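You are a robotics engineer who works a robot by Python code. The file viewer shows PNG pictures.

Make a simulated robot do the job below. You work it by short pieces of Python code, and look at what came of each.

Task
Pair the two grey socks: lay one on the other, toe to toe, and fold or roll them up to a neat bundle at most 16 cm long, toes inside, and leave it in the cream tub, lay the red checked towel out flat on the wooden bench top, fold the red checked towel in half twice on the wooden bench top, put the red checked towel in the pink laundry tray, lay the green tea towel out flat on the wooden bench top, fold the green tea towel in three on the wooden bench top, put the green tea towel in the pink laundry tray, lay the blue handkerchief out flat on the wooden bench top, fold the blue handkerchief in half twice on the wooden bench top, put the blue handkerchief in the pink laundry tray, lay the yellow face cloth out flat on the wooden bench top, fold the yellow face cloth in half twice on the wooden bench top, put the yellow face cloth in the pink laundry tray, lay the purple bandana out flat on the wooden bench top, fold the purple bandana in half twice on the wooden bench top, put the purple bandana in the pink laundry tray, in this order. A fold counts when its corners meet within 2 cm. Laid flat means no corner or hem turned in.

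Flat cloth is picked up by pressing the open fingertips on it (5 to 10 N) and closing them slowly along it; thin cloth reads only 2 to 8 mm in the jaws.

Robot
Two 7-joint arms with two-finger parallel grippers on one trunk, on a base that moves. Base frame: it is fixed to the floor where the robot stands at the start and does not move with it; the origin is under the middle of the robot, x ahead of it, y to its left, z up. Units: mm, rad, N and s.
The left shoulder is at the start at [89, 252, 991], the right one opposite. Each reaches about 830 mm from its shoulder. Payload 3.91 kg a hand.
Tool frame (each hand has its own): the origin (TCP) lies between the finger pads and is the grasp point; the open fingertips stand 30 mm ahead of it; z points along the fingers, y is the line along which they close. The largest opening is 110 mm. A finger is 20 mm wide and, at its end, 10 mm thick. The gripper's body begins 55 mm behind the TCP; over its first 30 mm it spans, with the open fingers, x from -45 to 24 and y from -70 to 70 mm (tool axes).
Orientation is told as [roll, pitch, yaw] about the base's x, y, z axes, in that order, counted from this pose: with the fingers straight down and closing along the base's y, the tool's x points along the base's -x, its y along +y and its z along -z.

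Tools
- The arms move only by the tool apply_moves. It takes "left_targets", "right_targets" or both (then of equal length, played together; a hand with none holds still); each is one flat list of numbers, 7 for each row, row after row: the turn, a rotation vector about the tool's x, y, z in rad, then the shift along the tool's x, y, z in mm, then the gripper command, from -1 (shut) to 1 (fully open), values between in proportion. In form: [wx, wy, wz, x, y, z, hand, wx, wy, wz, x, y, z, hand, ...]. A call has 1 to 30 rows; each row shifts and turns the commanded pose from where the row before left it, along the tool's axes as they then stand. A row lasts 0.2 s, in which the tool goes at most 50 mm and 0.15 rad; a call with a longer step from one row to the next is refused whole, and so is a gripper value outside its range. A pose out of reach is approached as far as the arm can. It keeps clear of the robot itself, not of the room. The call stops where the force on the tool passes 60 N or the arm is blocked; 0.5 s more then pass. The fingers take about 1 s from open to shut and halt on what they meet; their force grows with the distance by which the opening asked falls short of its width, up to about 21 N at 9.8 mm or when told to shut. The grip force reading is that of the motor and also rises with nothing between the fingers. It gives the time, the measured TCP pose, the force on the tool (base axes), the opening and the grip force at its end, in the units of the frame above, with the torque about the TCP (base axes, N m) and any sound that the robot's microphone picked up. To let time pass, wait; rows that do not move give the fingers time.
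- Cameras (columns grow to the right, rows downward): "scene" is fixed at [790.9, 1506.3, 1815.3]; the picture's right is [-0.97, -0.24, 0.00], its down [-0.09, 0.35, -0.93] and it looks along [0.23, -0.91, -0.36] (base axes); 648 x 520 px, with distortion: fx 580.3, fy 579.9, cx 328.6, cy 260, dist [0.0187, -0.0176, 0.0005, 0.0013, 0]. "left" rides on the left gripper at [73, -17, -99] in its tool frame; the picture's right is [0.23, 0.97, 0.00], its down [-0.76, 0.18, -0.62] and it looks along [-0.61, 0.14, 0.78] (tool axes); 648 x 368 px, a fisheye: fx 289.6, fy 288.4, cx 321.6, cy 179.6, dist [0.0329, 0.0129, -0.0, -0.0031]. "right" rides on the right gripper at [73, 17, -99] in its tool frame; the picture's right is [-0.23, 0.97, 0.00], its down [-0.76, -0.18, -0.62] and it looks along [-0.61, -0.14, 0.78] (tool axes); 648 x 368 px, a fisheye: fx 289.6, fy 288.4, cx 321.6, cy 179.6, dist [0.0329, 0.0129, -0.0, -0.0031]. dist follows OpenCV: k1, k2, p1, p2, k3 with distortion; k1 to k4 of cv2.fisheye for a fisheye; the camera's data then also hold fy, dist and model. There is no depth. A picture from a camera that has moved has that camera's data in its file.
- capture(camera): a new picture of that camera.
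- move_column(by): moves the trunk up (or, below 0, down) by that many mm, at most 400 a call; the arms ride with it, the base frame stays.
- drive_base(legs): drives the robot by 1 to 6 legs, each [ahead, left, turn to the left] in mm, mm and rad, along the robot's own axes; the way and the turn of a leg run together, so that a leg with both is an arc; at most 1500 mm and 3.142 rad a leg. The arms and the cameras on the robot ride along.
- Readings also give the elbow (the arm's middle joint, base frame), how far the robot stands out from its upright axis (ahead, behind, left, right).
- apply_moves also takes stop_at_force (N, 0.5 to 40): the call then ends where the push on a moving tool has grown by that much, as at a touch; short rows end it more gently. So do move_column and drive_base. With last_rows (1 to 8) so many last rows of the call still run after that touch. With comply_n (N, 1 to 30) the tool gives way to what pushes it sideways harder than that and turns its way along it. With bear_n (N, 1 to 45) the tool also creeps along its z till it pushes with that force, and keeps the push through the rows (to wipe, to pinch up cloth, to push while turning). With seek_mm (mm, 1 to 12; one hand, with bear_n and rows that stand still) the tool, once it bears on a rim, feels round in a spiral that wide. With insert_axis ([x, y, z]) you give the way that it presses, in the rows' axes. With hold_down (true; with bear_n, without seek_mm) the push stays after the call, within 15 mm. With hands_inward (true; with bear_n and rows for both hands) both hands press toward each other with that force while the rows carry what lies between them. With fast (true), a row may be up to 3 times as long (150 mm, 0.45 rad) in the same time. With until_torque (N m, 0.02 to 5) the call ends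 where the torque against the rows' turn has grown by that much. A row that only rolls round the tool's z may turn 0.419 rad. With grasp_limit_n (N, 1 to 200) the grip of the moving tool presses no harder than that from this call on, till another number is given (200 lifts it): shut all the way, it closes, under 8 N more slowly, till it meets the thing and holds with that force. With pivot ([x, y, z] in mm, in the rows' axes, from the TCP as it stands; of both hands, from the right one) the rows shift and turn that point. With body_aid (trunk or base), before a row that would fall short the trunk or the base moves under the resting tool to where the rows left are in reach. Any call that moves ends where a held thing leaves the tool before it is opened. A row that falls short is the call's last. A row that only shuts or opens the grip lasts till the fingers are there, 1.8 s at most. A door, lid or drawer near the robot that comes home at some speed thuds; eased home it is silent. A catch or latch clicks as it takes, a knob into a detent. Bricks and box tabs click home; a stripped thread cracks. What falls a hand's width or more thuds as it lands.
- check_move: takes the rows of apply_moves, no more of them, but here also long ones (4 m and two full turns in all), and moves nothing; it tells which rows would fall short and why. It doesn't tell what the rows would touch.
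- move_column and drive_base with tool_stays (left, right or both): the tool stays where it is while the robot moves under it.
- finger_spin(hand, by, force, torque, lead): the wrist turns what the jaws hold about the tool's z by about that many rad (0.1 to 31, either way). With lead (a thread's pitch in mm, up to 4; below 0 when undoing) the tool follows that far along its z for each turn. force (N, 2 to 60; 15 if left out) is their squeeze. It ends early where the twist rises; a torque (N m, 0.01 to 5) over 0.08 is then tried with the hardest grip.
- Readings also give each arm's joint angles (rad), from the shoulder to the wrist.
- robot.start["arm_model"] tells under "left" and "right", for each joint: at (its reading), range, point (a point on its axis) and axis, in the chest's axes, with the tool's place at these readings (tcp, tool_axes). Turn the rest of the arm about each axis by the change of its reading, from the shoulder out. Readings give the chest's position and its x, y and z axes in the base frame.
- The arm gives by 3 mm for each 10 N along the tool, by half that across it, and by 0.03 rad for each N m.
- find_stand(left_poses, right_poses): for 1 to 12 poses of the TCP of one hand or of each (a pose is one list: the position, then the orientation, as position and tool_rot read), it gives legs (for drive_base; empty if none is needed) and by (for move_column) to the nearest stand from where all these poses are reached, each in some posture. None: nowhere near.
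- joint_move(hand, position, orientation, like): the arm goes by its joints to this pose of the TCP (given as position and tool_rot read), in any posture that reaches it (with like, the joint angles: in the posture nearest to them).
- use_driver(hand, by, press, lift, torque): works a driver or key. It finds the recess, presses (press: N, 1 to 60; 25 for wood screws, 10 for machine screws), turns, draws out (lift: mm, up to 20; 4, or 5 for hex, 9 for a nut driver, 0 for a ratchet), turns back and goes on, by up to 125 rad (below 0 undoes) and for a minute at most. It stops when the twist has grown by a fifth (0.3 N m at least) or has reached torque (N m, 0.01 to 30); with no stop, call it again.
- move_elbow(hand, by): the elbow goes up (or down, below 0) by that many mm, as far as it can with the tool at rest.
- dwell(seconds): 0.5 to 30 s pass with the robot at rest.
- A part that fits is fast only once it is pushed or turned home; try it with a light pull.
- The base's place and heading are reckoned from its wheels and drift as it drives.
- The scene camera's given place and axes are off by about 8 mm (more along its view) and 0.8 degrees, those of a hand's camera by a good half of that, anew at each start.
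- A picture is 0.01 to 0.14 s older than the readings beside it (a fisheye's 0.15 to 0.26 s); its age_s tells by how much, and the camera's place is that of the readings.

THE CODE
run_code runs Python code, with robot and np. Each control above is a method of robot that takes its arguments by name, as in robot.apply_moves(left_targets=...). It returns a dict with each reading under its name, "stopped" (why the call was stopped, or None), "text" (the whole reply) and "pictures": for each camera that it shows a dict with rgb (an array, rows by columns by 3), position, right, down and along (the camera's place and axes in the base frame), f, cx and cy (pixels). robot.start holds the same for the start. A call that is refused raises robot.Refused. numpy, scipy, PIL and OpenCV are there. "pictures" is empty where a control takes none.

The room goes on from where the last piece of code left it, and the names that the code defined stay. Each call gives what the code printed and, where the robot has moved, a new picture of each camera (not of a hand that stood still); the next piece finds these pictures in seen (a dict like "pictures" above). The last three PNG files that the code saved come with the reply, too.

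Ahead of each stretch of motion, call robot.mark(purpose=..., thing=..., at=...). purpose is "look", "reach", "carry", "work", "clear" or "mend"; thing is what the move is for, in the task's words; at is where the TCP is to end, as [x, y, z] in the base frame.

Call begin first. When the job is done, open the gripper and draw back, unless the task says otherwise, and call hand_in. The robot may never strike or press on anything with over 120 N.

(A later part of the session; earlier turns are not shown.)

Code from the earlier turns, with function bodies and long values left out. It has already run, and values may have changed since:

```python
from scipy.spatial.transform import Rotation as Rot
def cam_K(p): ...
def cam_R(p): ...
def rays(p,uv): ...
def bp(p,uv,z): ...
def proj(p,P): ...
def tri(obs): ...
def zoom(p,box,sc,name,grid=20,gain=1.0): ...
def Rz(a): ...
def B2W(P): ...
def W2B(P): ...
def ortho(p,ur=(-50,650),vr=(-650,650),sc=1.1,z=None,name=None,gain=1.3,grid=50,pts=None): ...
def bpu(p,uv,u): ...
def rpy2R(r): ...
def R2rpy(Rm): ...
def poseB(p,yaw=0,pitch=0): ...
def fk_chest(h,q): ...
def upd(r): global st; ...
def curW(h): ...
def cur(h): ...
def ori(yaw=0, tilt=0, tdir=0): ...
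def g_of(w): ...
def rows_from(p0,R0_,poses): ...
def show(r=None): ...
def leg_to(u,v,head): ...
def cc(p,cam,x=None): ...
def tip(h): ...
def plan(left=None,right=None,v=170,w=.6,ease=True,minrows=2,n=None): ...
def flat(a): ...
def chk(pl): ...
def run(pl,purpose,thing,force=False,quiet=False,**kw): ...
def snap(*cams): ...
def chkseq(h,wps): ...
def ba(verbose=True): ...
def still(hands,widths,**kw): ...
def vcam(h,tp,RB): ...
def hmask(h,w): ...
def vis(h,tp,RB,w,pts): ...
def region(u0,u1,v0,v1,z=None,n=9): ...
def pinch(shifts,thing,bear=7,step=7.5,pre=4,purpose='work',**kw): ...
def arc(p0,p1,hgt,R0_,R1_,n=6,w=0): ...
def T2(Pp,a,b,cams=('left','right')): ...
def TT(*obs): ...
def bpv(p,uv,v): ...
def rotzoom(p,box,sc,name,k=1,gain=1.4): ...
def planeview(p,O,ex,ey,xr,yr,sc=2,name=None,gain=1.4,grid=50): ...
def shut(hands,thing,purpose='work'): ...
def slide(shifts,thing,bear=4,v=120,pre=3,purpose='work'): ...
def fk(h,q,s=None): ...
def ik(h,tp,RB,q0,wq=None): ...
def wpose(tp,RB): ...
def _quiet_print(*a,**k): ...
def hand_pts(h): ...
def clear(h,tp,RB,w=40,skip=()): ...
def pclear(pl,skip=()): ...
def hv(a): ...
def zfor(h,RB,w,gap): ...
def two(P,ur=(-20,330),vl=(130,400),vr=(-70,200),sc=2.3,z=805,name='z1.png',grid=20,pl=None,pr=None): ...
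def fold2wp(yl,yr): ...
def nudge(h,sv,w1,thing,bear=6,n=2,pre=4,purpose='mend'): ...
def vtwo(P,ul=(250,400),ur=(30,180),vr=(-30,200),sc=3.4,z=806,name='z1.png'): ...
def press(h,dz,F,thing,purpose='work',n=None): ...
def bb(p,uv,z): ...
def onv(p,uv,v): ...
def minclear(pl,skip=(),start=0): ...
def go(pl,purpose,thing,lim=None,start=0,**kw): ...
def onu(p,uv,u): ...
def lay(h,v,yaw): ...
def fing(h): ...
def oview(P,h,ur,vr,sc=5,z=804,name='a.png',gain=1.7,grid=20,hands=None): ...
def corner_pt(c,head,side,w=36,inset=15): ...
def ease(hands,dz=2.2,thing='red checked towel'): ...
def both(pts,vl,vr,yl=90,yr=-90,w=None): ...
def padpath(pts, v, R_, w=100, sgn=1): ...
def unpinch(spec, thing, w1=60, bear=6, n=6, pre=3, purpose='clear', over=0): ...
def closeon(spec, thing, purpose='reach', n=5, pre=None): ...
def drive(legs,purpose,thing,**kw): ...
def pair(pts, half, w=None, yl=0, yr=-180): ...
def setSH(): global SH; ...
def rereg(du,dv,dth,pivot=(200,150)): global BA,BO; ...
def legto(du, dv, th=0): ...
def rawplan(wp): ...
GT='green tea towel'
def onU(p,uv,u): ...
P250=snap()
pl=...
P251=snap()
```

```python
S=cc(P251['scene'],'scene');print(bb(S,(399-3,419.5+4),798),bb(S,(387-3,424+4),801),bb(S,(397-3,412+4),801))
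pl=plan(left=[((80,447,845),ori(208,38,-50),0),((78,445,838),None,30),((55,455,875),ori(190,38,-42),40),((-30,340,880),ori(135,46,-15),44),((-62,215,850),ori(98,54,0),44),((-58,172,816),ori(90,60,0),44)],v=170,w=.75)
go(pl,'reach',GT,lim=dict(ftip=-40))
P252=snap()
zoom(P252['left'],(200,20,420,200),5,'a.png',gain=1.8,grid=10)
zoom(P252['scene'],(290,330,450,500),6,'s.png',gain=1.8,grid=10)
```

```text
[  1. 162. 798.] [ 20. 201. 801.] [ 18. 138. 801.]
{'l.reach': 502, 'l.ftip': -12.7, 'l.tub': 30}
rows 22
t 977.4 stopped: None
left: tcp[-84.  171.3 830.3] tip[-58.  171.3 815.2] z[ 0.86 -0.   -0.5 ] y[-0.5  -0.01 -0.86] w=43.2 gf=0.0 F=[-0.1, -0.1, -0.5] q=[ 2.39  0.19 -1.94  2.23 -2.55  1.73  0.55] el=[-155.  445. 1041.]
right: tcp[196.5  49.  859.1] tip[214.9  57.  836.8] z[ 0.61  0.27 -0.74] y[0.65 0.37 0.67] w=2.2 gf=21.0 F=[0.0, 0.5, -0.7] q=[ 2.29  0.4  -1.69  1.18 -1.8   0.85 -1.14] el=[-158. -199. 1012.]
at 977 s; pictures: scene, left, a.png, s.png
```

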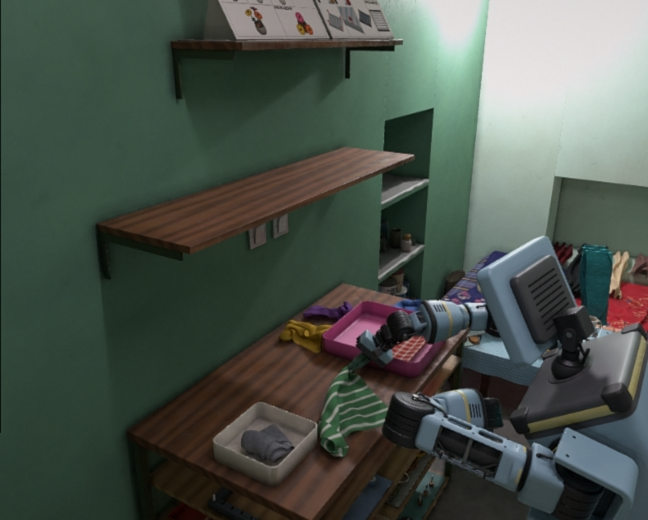

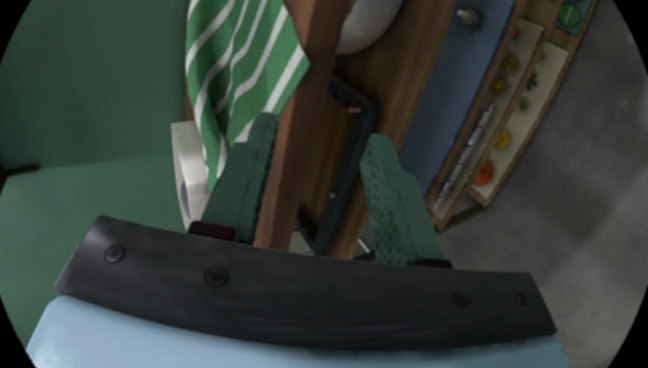

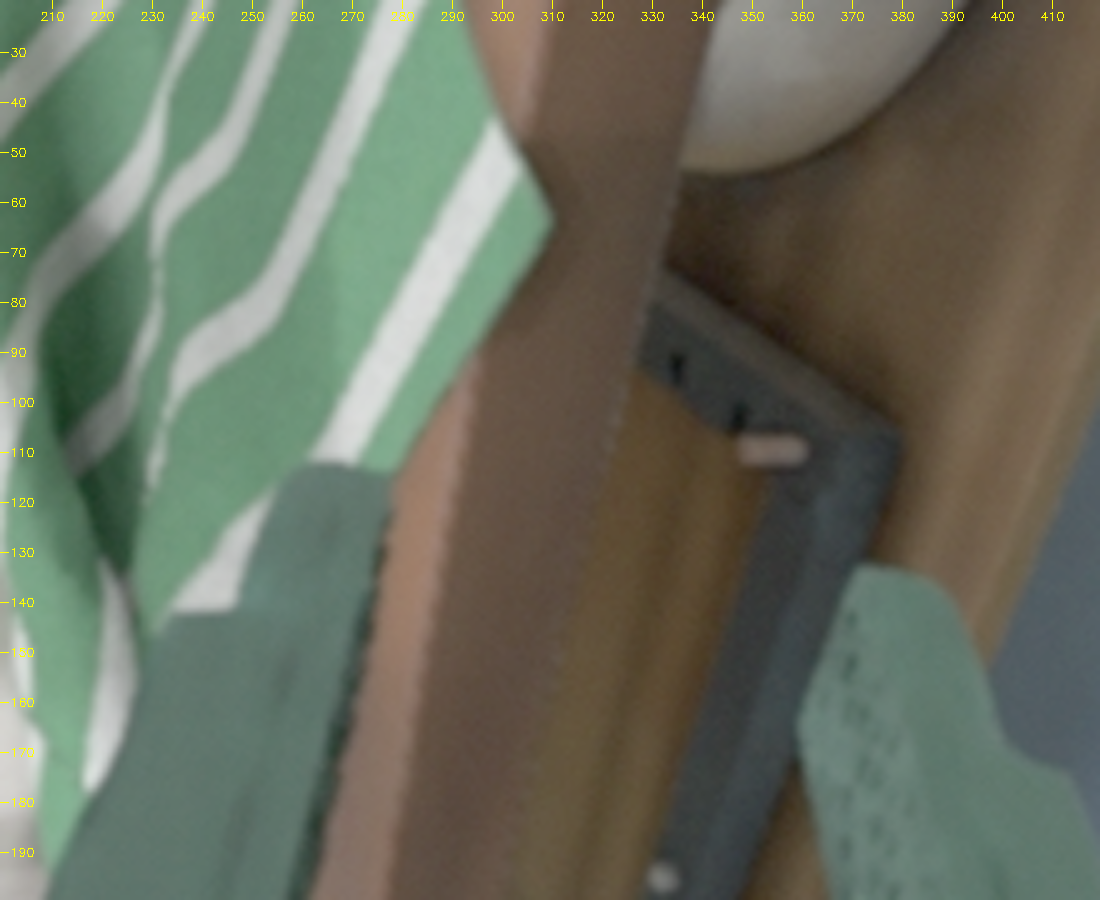

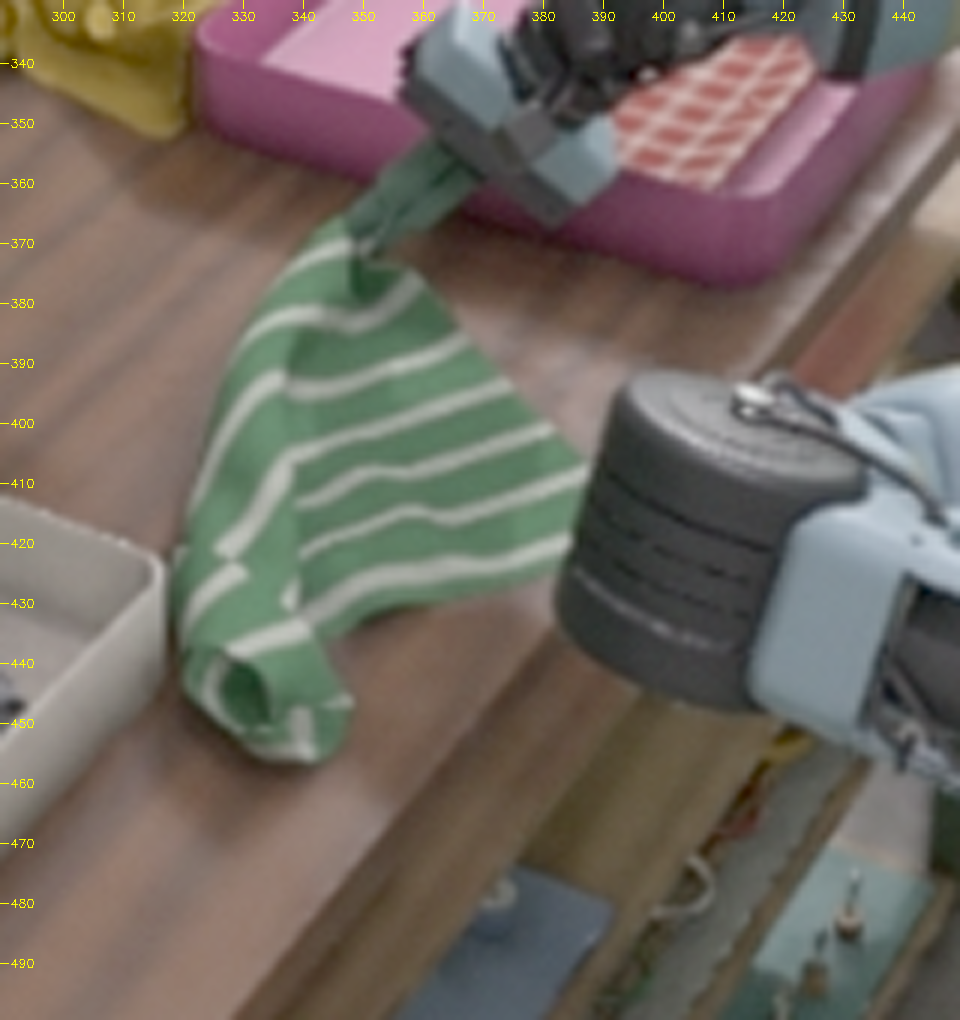

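```python
C=cc(P252['left'],'left')
print('corner',[bb(C,(310.5,63.5),z).tolist() for z in (802,799,796)])
print('edge',bb(C,(305,47),801),bb(C,(295.5,91),801),bb(C,(277,198),801),'short edge',bb(C,(293,20),802),'long',bb(C,(278,114),802))
```

```text
corner [[-6.0, 149.0, 802.0], [-2.0, 151.0, 799.0], [3.0, 152.0, 796.0]]
edge [  6. 142. 801.] [  7. 173. 801.] [  5. 272. 801.] short edge [ 28. 129. 802.] long [ 25. 201. 802.]
at 977 s; pictures: none, as the robot has not moved
```

```python
def edgegrip(spec,thing,w=56,tilt=62,u0=19,u1=3,z0=801.5,purpose='reach',touch=2.0):
    # spec: hand -> (v, yaw, edge u); upper fingertip lands u0-6 behind the edge, draws the cloth over it while the jaws shut
    c,s=np.cos(np.radians(tilt)),np.sin(np.radians(tilt));wp={}
    for h,(v,yaw,ue) in spec.items():
        R_=ori(yaw,tilt,0);up=np.array([ue-6+u0,v,z0+5]);cen=up-w/2*np.array([c,0,s])
        wp[h]=[(cen+[-22,0,8],R_,w),(cen,R_,w)]
    go(plan(**wp,v=110),purpose,thing,lim=dict(ftip=-70,bench=2),quiet=True)
    for h in spec: press(h,7,touch,thing,purpose=purpose,n=3)
    sh={}
    for h,(v,yaw,ue) in spec.items():
        t=tip(h);zu=t[2]+w/2*s;sh[h]=(ue-6+u1-t[0],0,zu-t[2]-0.3)
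    closeon(sh,thing,purpose=purpose,n=6)
edgegrip({'left':(152,90,6)},GT)
P253=snap('left')
zoom(P253['left'],(220,20,440,200),5,'a.png',gain=1.8,grid=10)
```

```text
{'l.reach': 399, 'l.ftip': -52.8}
t 980.1 stopped: stopped in row 3 (left hand): the force on the tool changed by as much as was asked; the commanded pose now lies on the row's line, as far along as the tool got
left: tcp[-21.6 153.1 791.4] tip[  5.  153.1 777.5] z[ 0.89  0.   -0.46] y[-0.46  0.   -0.89] w=55.3 gf=0.7 F=[-0.2, 0.3, 1.4] q=[ 2.33  0.13 -2.05  1.98 -2.67  1.56  0.52] el=[-150.  425. 1020.]
right: tcp[196.3  48.9 858.6] tip[214.7  56.8 836.3] z[ 0.61  0.27 -0.74] y[0.65 0.37 0.67] w=2.2 gf=20.9 F=[0.6, -1.6, 0.4] q=[ 2.28  0.4  -1.69  1.18 -1.8   0.85 -1.14] el=[-155. -197. 1013.]
t 982.3 stopped: None
left: tcp[-20.7 152.9 818.7] tip[  5.9 152.8 804.8] z[ 0.89 -0.   -0.46] y[-0.46  0.   -0.89] w=2.1 gf=20.3 F=[0.2, 0.3, 2.7] q=[ 2.37  0.15 -2.    2.   -2.62  1.56  0.49] el=[-153.  430. 1035.]
right: tcp[196.3  48.8 858.7] tip[214.8  56.7 836.4] z[ 0.61  0.27 -0.74] y[0.65 0.37 0.67] w=2.2 gf=20.8 F=[0.6, -0.2, 0.3] q=[ 2.28  0.4  -1.69  1.18 -1.8   0.85 -1.14] el=[-155. -197. 1013.]
at 982 s; pictures: scene, left, a.png
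```

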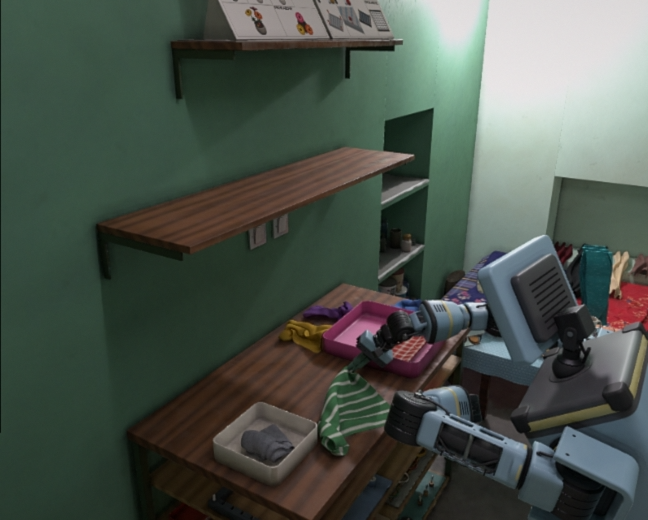

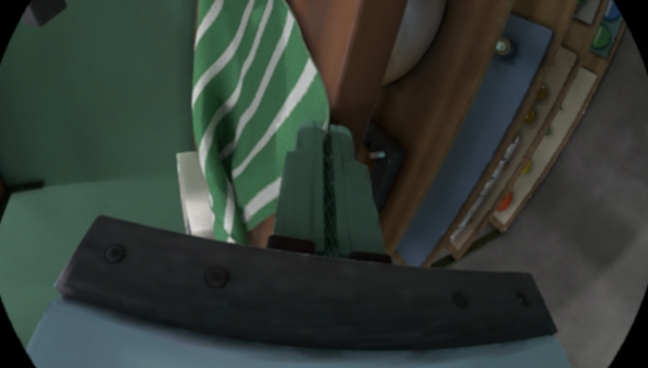

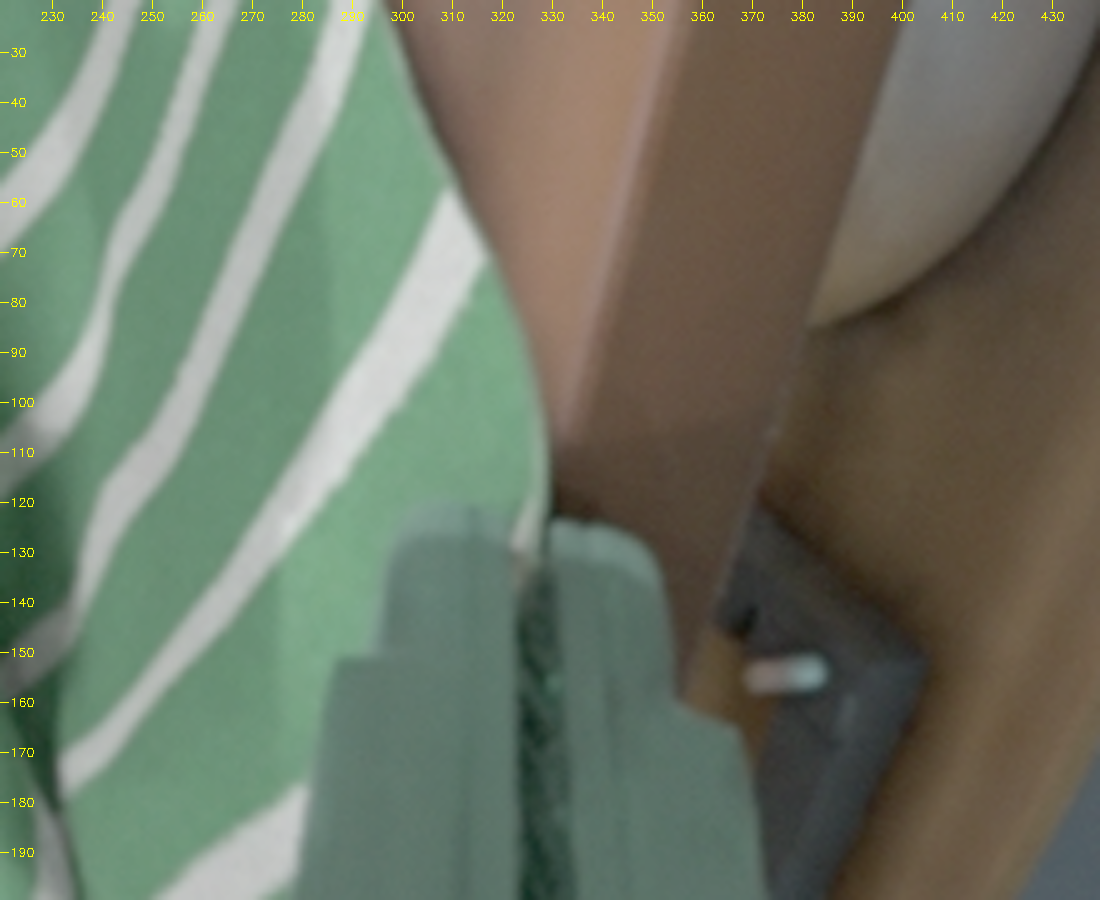

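```python
pl=plan(left=[((8,170,835),ori(85,58,-8),None),((15,225,925),ori(80,50,-35),None),((-10,270,1060),ori(86,42,-65),None),((-60,284,1165),ori(90,40,-85),None)],
        right=[((200,50,865),ori(-64,40,26),None),((135,28,935),ori(-72,34,40),None),((30,28,1060),ori(-84,26,65),None),((-60,34,1165),ori(-90,22,85),None)],v=180,w=.6)
print(np.linalg.norm(pl['path']['left'][0]-pl['path']['right'][0],axis=1).round())
go(pl,'work',GT,lim=dict(ftip=-40))
P254=snap()
zoom(P254['scene'],(320,250,500,500),4,'s.png',gain=1.8,grid=10)
```

```text
[231. 229. 227. 227. 230. 231. 233. 237. 241. 245. 247. 250. 251. 250. 250.]
{'l.reach': 530, 'l.ftip': 1.7, 'r.reach': 561, 'r.bench': 58, 'r.ftip': 35.0, 'r.trayL': 12}
rows 15
t 985.9 stopped: None
left: tcp[ -61.8  300.6 1183.6] tip[ -60.3  281.4 1160.6] z[ 0.05 -0.64 -0.77] y[-1.   -0.02 -0.05] w=1.7 gf=20.6 F=[-0.5, -1.8, 0.3] q=[ 2.72  0.66 -1.29  1.37 -0.84  1.61 -0.56] el=[-248.  588. 1138.]
right: tcp[ -60.8   22.1 1190.8] tip[ -59.9   33.4 1163. ] z[ 0.03  0.37 -0.93] y[ 1.   -0.    0.03] w=2.2 gf=21.4 F=[0.4, 1.5, -0.4] q=[ 2.84  0.5  -1.39  1.23 -0.93  1.84 -0.55] el=[-230. -230. 1178.]
at 986 s; pictures: scene, right, left, s.png
```

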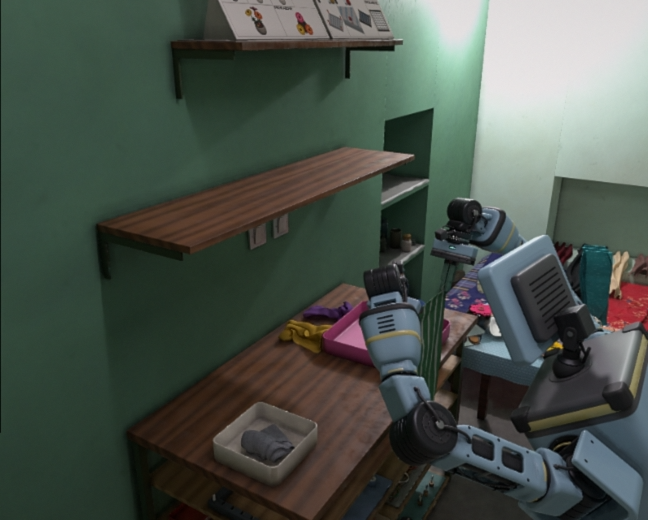

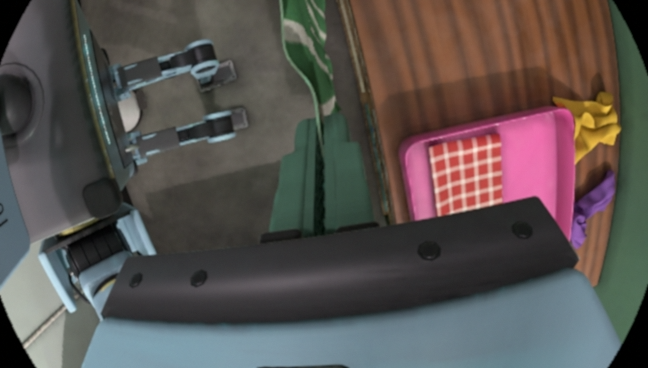

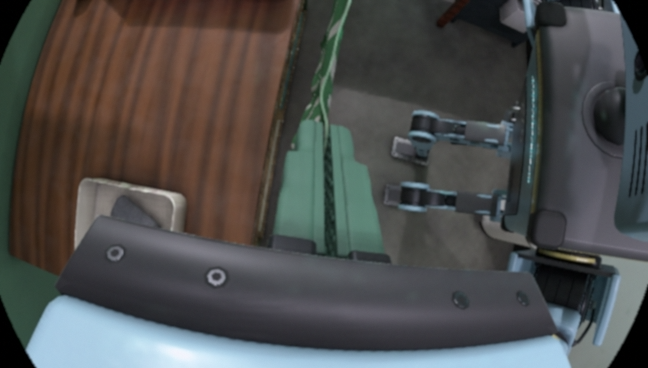

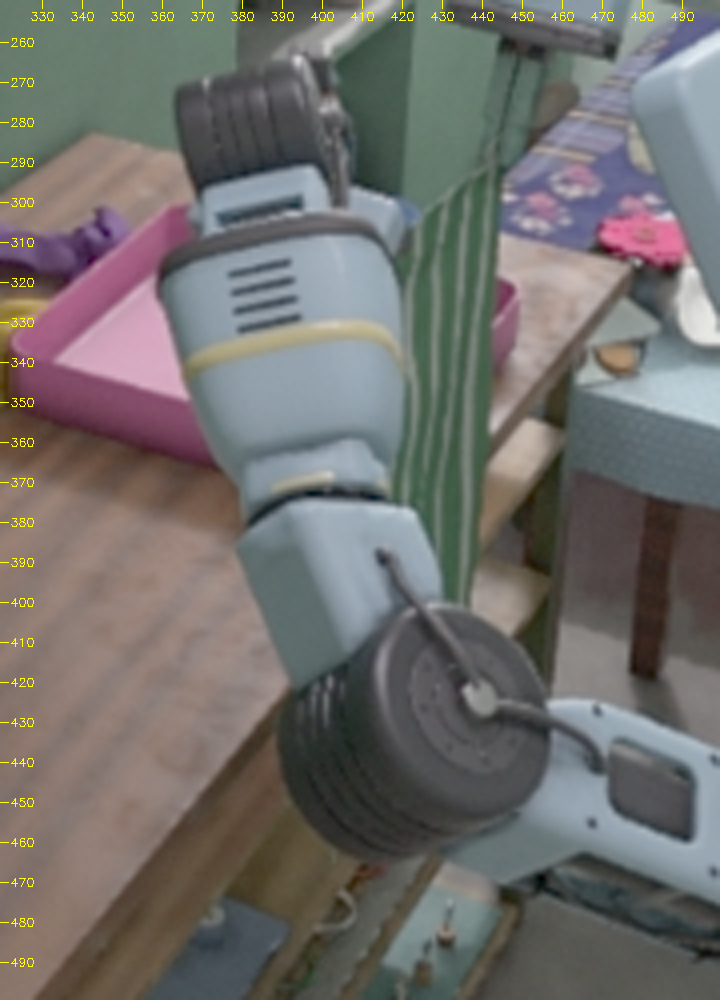

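```python
def two(pts,vl,vr,ll=35,lr=20,w=None):
    # pts: (u,z,forward tilt); hands lean inward by ll, lr
    def R_(yaw,lean,td,t): return Rot.from_rotvec([0,-np.radians(t),0]).as_matrix()@ori(yaw,lean,td)
    return dict(left=[((u,vl,z),R_(90,ll,-90,t),w) for u,z,t in pts],right=[((u,vr,z),R_(-90,lr,90,t),w) for u,z,t in pts])
pl=plan(**two([(-35,1040,0),(25,945,0),(100,890,0)],281,34),v=190)
go(pl,'work',GT,quiet=True)
drive([legto(0,0)],'work',GT)
P255=snap()
zoom(P255['scene'],(220,300,440,480),5,'s.png',gain=1.8,grid=10)
ortho(cc(P255['right'],'right'),(-50,500),(-100,350),1.8,z=802,name='a.png',gain=1.6)
ortho(cc(P255['left'],'left'),(-50,500),(50,500),1.8,z=802,name='b.png',gain=1.7)
```

```text
{'l.reach': 582, 'r.reach': 586}
base offset [ 1.1 -2.4] heading 0.006 dz 4
t 994.2 stopped: None
left: tcp[388.3 296.  919.7] tip[388.4 278.9 895.1] z[ 0.   -0.57 -0.82] y[-1.  0. -0.] w=1.7 gf=20.6 F=[0.1, -0.5, -0.4] q=[ 2.27  0.48 -1.44  1.02 -1.09  1.43 -1.03] el=[ 114.  532. 1020.]
right: tcp[387.1  21.3 921.1] tip[387.1  31.6 892.9] z[ 0.    0.34 -0.94] y[ 1.   -0.01  0.  ] w=2.2 gf=21.0 F=[-0.5, 1.3, 0.1] q=[ 2.37  0.39 -1.55  1.01 -1.2   1.51 -0.92] el=[ 128. -200. 1049.]
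at 994 s; pictures: scene, right, left, s.png, a.png, b.png
```

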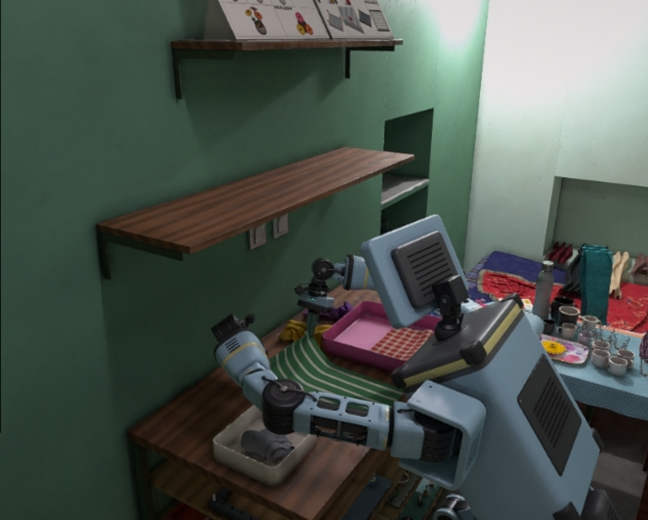

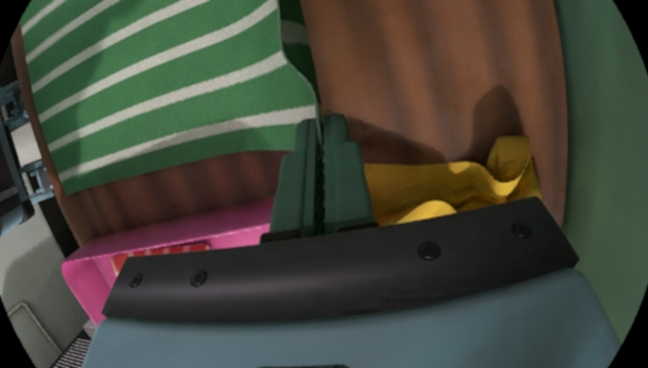

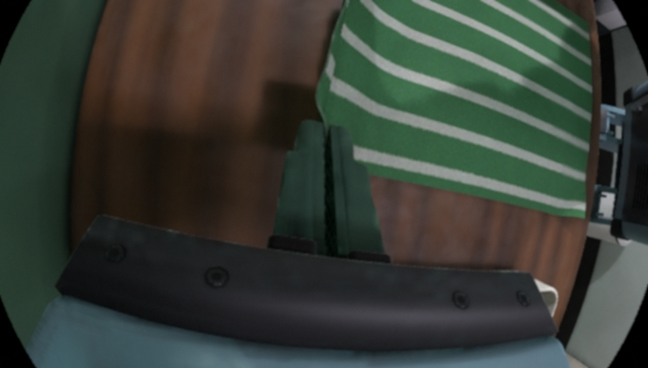

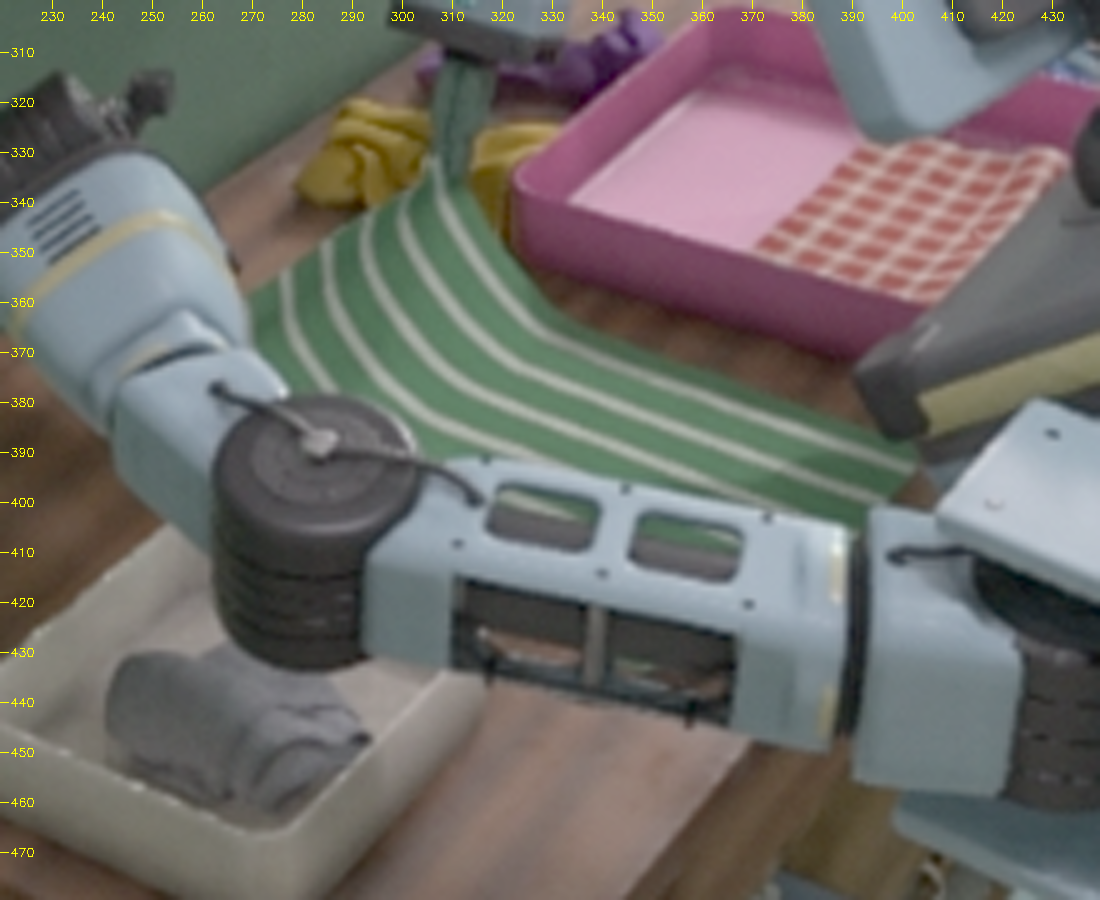

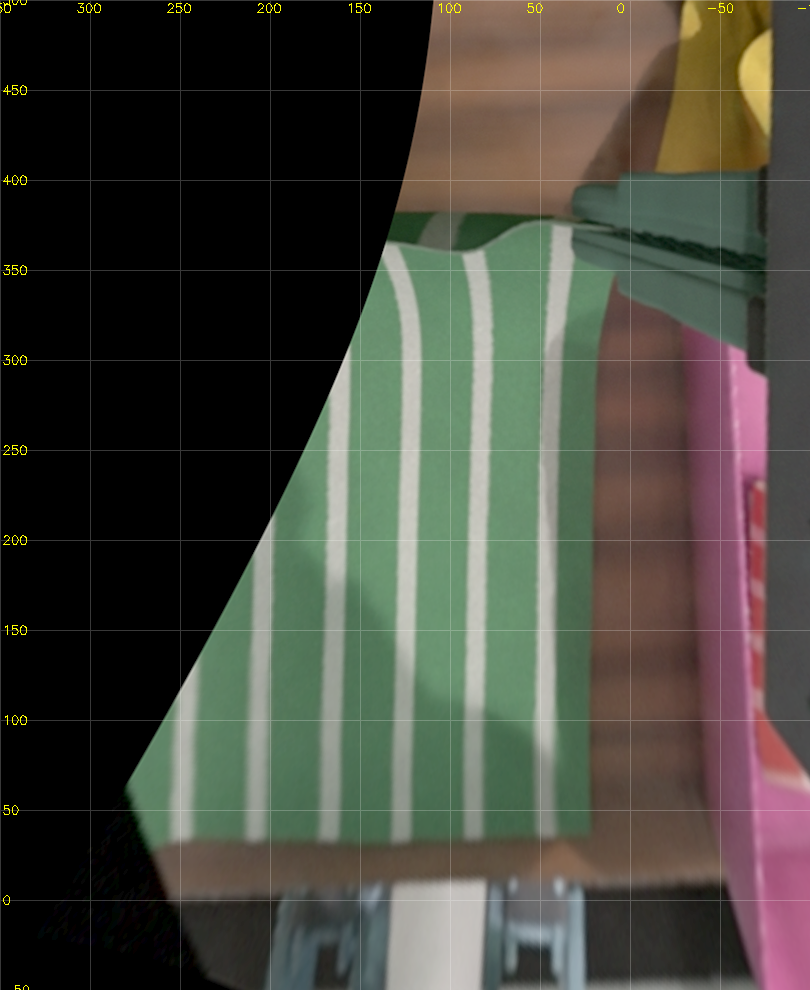

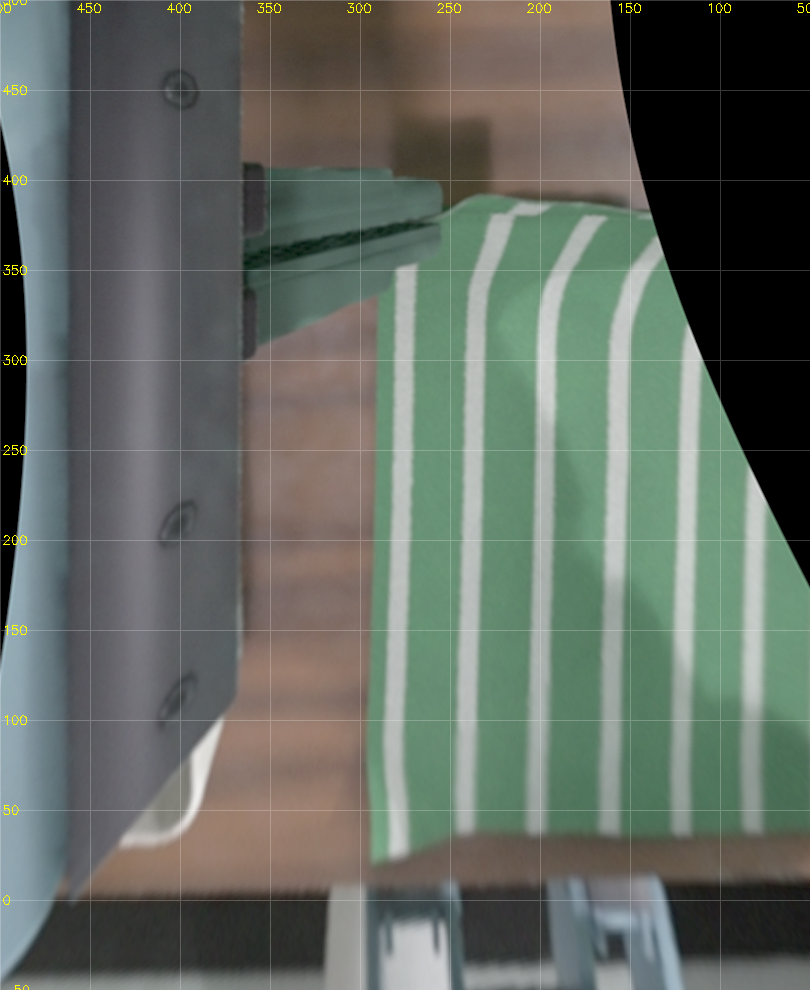

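```python
pl=plan(**two([(420,855,4),(446,814,9)],279.5,31,ll=33,lr=18),v=110)
go(pl,'work',GT)
P256=snap()
oview(P256,'left',(330,500),(130,330),sc=4.5,z=802,name='a.png')
oview(P256,'right',(330,500),(-20,180),sc=4.5,z=802,name='b.png')
```

```text
{'l.reach': 606, 'l.bench': 48, 'l.ftip': 6.1, 'l.tub': 27, 'r.reach': 604, 'r.ftip': 8.4, 'r.trayL': 12, 'r.trayF': 15}
rows 7
t 996.1 stopped: None
left: tcp[443.5 296.  840.9] tip[447.4 279.5 816.2] z[ 0.13 -0.55 -0.82] y[-0.99  0.   -0.16] w=1.7 gf=20.4 F=[-1.3, 0.3, 5.7] q=[ 2.15  0.37 -1.44  0.81 -1.19  1.26 -1.26] el=[126. 499. 986.]
right: tcp[442.5  22.2 841.5] tip[447.   31.5 813.3] z[ 0.15  0.31 -0.94] y[0.99 0.   0.16] w=2.2 gf=20.6 F=[0.3, 0.8, -0.4] q=[ 2.25  0.31 -1.59  0.85 -1.34  1.31 -1.07] el=[ 138. -173. 1010.]
at 996 s; pictures: scene, right, left, a.png, b.png
```

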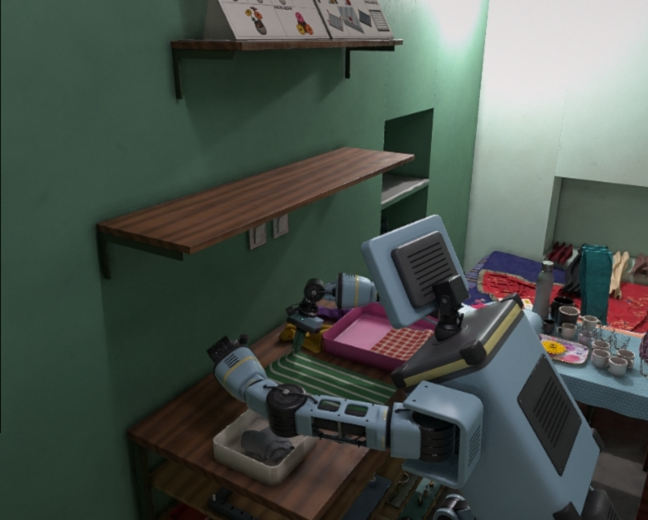

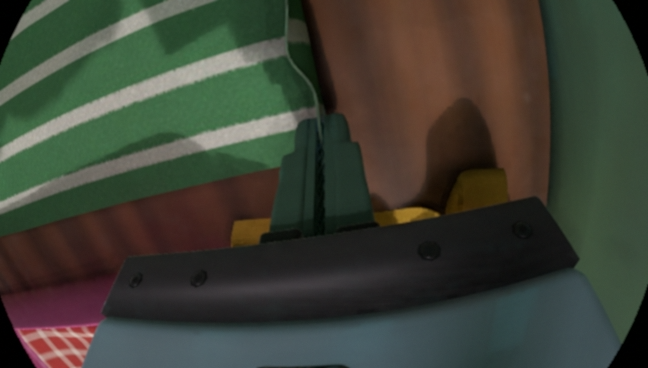

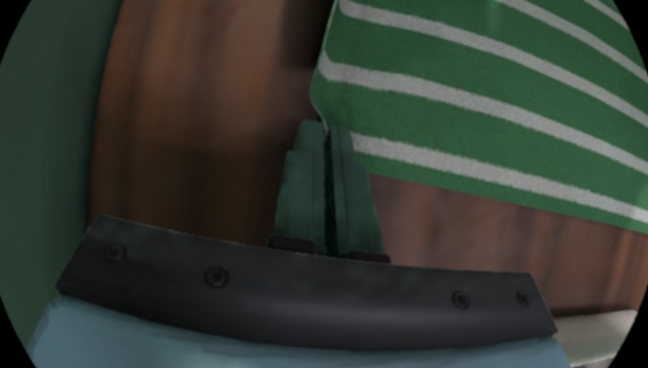

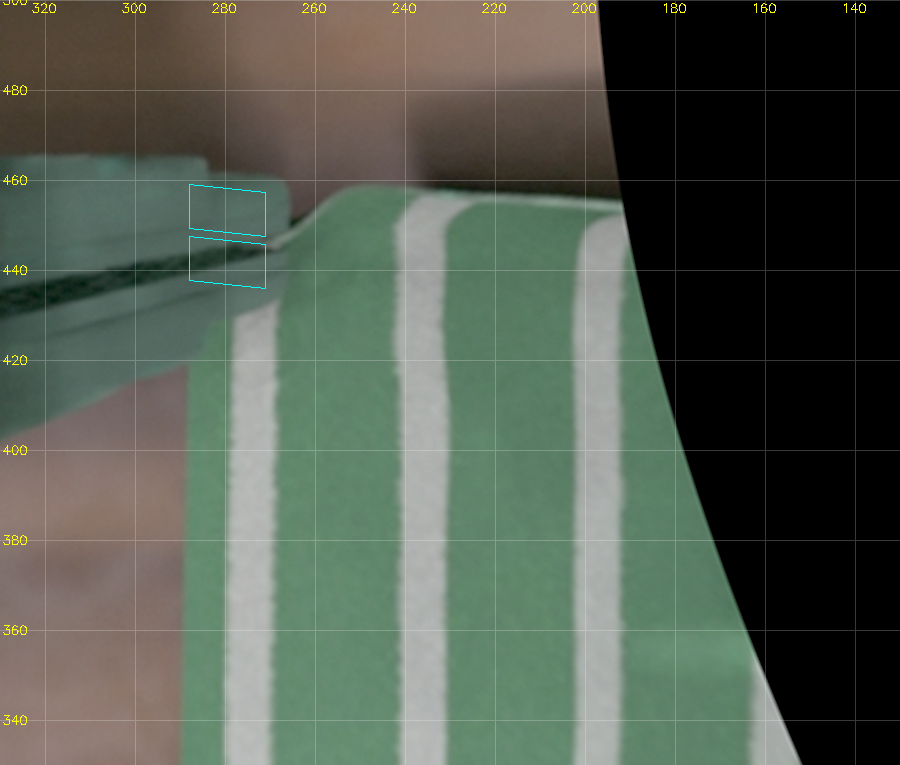

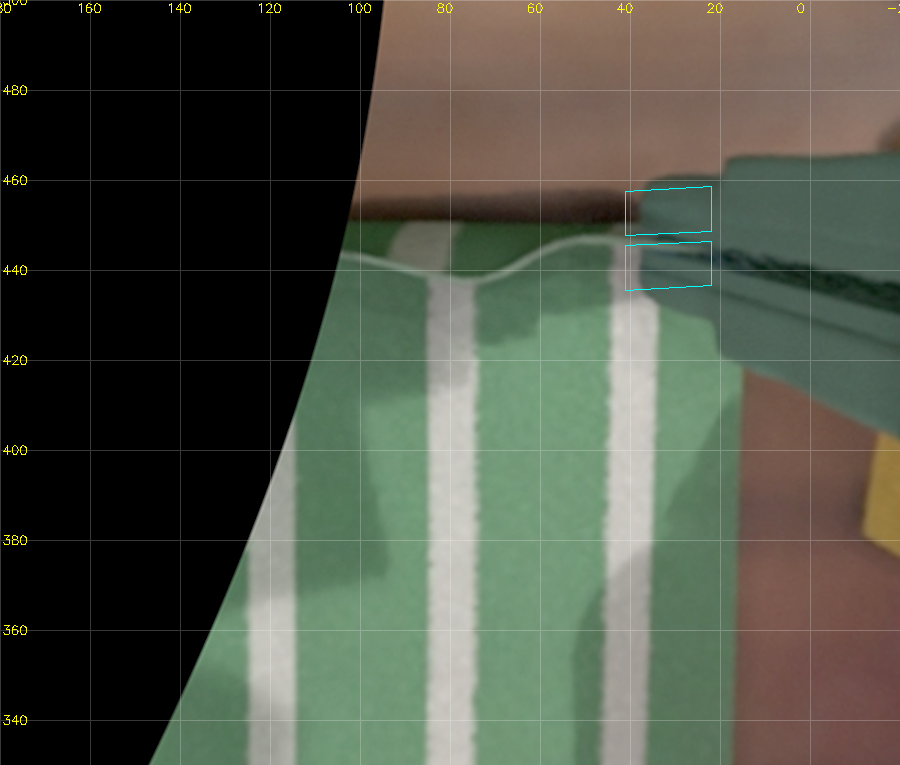

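```python
a=two([(452,815,10),(462,816,12),(476,822,15),(465,860,14),(380,875,6)],279.5,31,ll=33,lr=18)
b=two([(330,868,0)],272,36,ll=0,lr=0)
for h in a:
    a[h]=[(p,R_,w) for (p,R_,_),w in zip(a[h]+b[h],(0,24,26,36,48,56))]
pl=plan(**a,v=150)
go(pl,'clear',GT)
P257=snap()
ortho(cc(P257['right'],'right'),(0,520),(-60,240),2.2,z=802,name='a.png',gain=1.6)
ortho(cc(P257['left'],'left'),(0,520),(80,380),2.2,z=802,name='b.png',gain=1.7)
zoom(P257['scene'],(220,300,440,480),5,'s.png',gain=1.8,grid=10)
```

```text
{'l.bench': 47, 'l.tub': 38, 'l.reach': 617, 'l.ftip': 5.5, 'r.reach': 613, 'r.ftip': 8.0, 'r.trayL': 11, 'r.trayF': 13}
rows 13
t 999.6 stopped: None
left: tcp[330.6 271.1 895. ] tip[330.7 271.3 865. ] z[ 0.    0.01 -1.  ] y[-1. -0. -0.] w=55.2 gf=0.1 F=[-0.5, 0.8, -0.6] q=[ 2.43  0.36 -1.68  1.29 -1.36  1.61 -0.66] el=[ 119.  496. 1066.]
right: tcp[330.5  36.5 898.6] tip[330.6  36.5 868.6] z[ 0. -0. -1.] y[ 1. -0.  0.] w=55.9 gf=0.0 F=[-0.1, -0.2, -0.1] q=[ 2.44  0.37 -1.69  1.3  -1.35  1.61 -0.64] el=[ 124. -191. 1071.]
at 1000 s; pictures: scene, right, left, a.png, b.png, s.png
```

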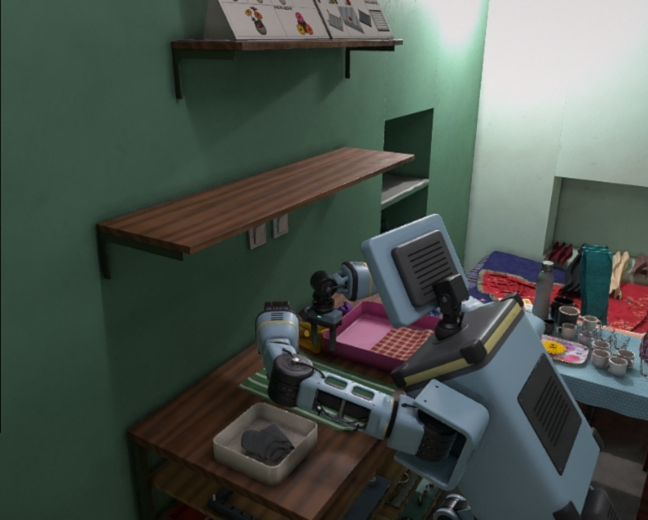

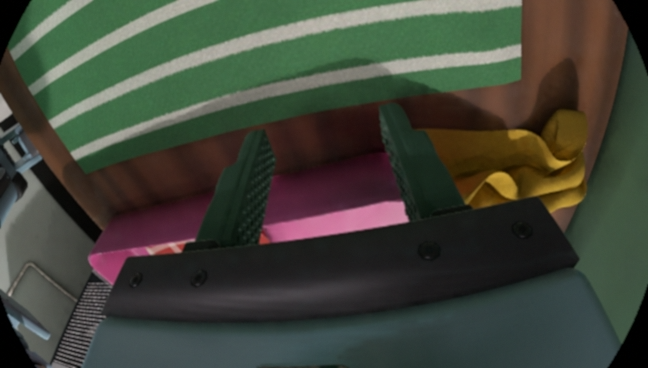

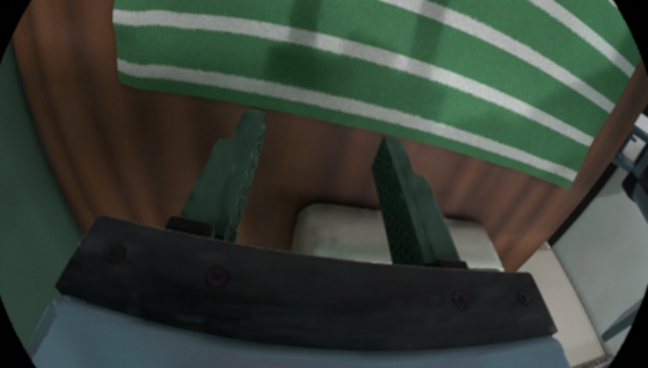

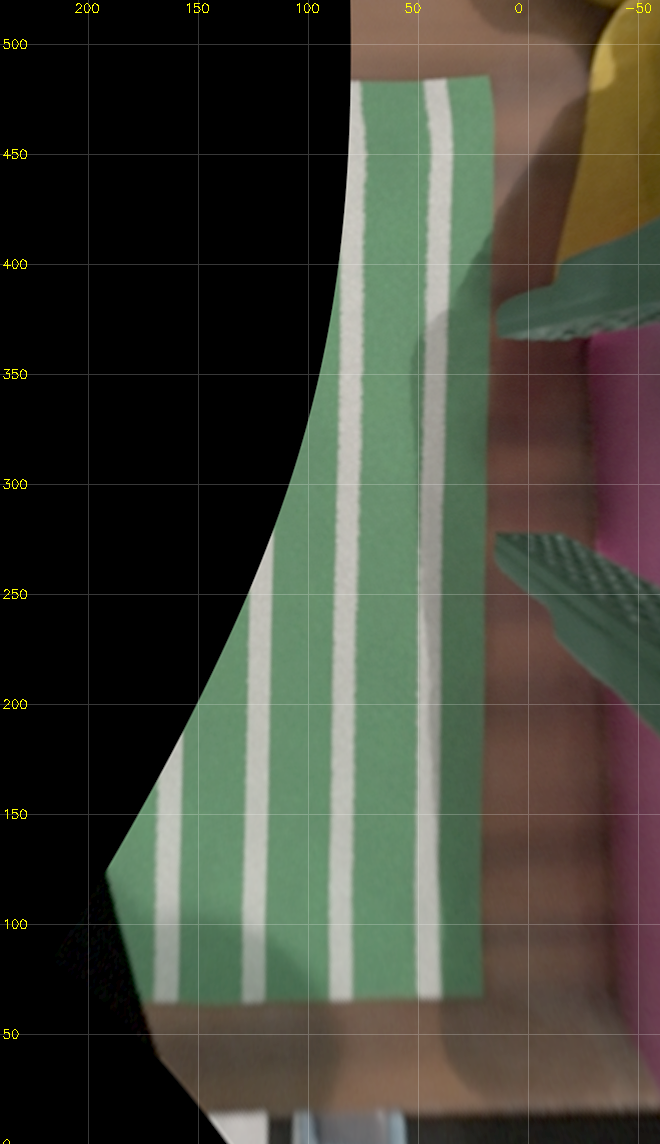

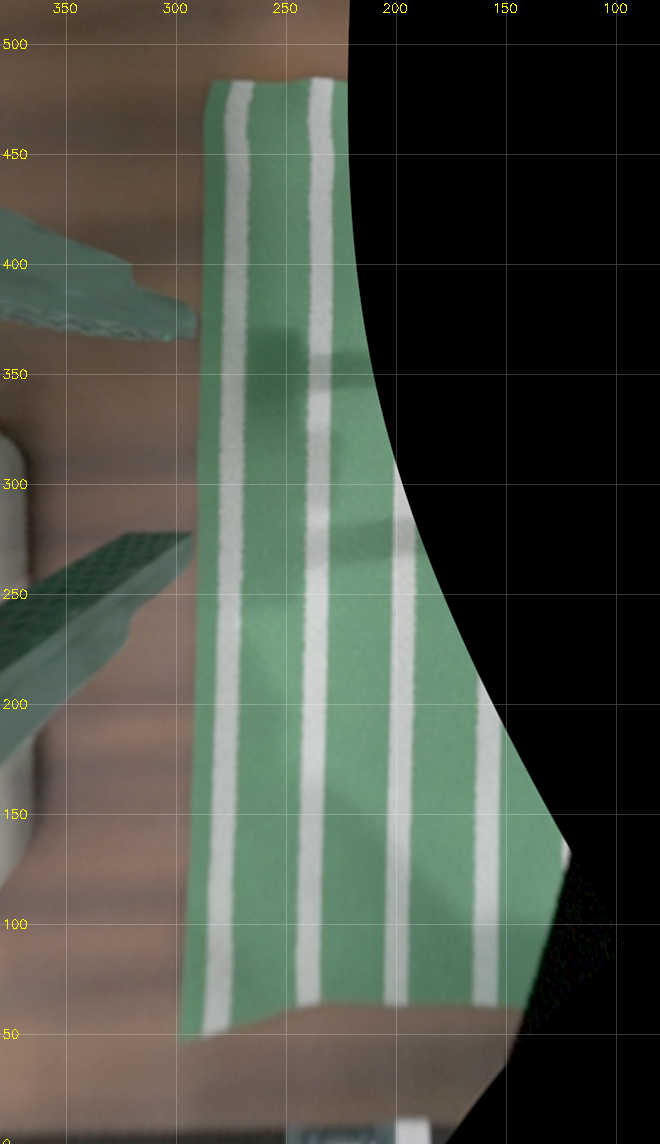

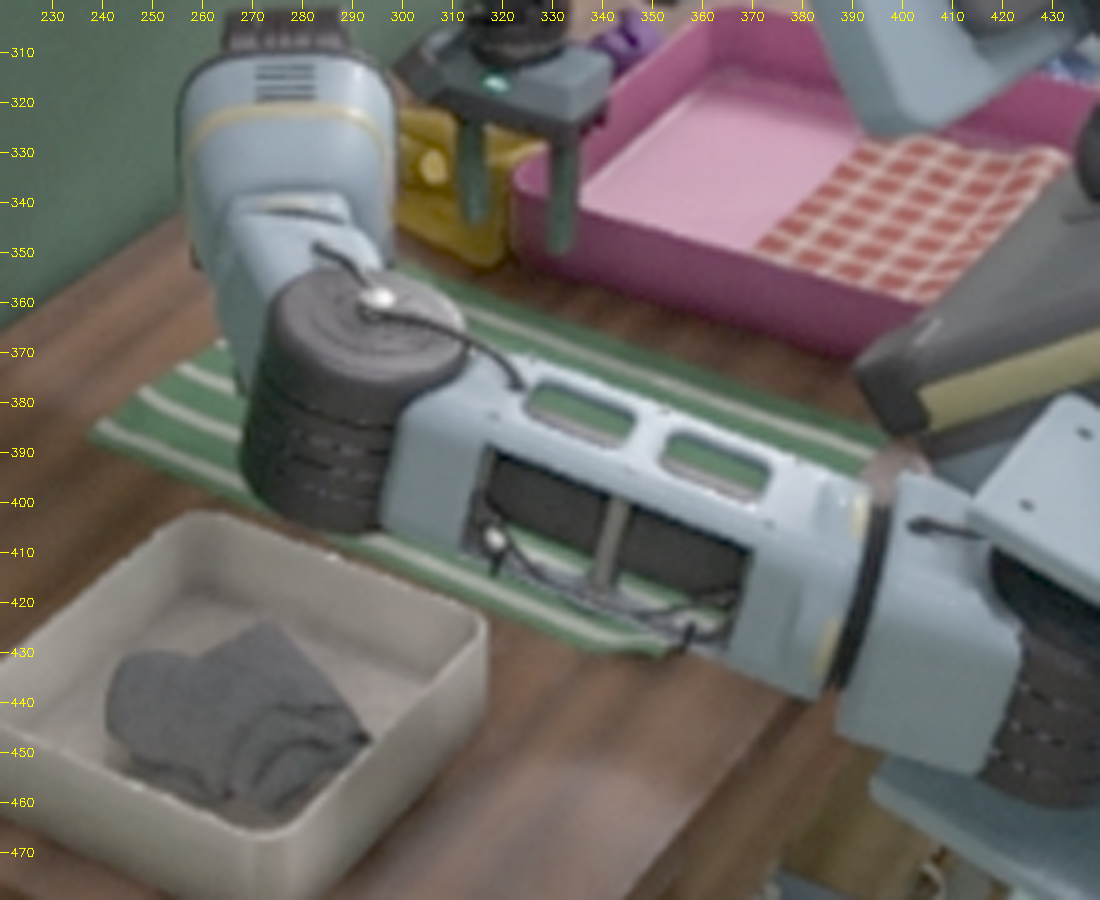

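```python
pl=plan(left=[((346,272,820),ori(89.5),56),((346,272,803.5),None,56)],right=[((346.5,35,820),ori(-90.5),56),((346.5,35,803.5),None,56)],v=90)
go(pl,'reach',GT,quiet=True)
pinch({'left':(0,0,0),'right':(0,0,0)},GT,bear=8,step=8)
P258=snap()
ortho(cc(P258['right'],'right'),(40,500),(-40,200),2.2,z=802,name='a.png',gain=1.6,grid=20)
ortho(cc(P258['left'],'left'),(40,500),(110,350),2.2,z=802,name='b.png',gain=1.7,grid=20)
```

```text
{'l.reach': 552, 'l.ftip': 2.5, 'l.tub': 37, 'r.reach': 552, 'r.ftip': 2.5, 'r.trayL': 46, 'r.trayF': 46}
t 1008.4 stopped: None
left: tcp[344.7 272.2 832.7] tip[344.9 272.2 802.7] z[ 0. -0. -1.] y[-1.    0.01 -0.  ] w=2.7 gf=18.0 F=[1.2, 0.2, 8.3] q=[ 2.32  0.35 -1.7   1.25 -1.44  1.52 -0.7 ] el=[ 126.  492. 1033.]
right: tcp[345.1  35.2 831.6] tip[345.1  35.2 801.6] z[-0. -0. -1.] y[ 1.   -0.01 -0.  ] w=2.5 gf=14.0 F=[0.3, -2.1, 9.3] q=[ 2.33  0.35 -1.72  1.25 -1.42  1.51 -0.66] el=[ 134. -187. 1033.]
at 1008 s; pictures: scene, right, left, a.png, b.png
```

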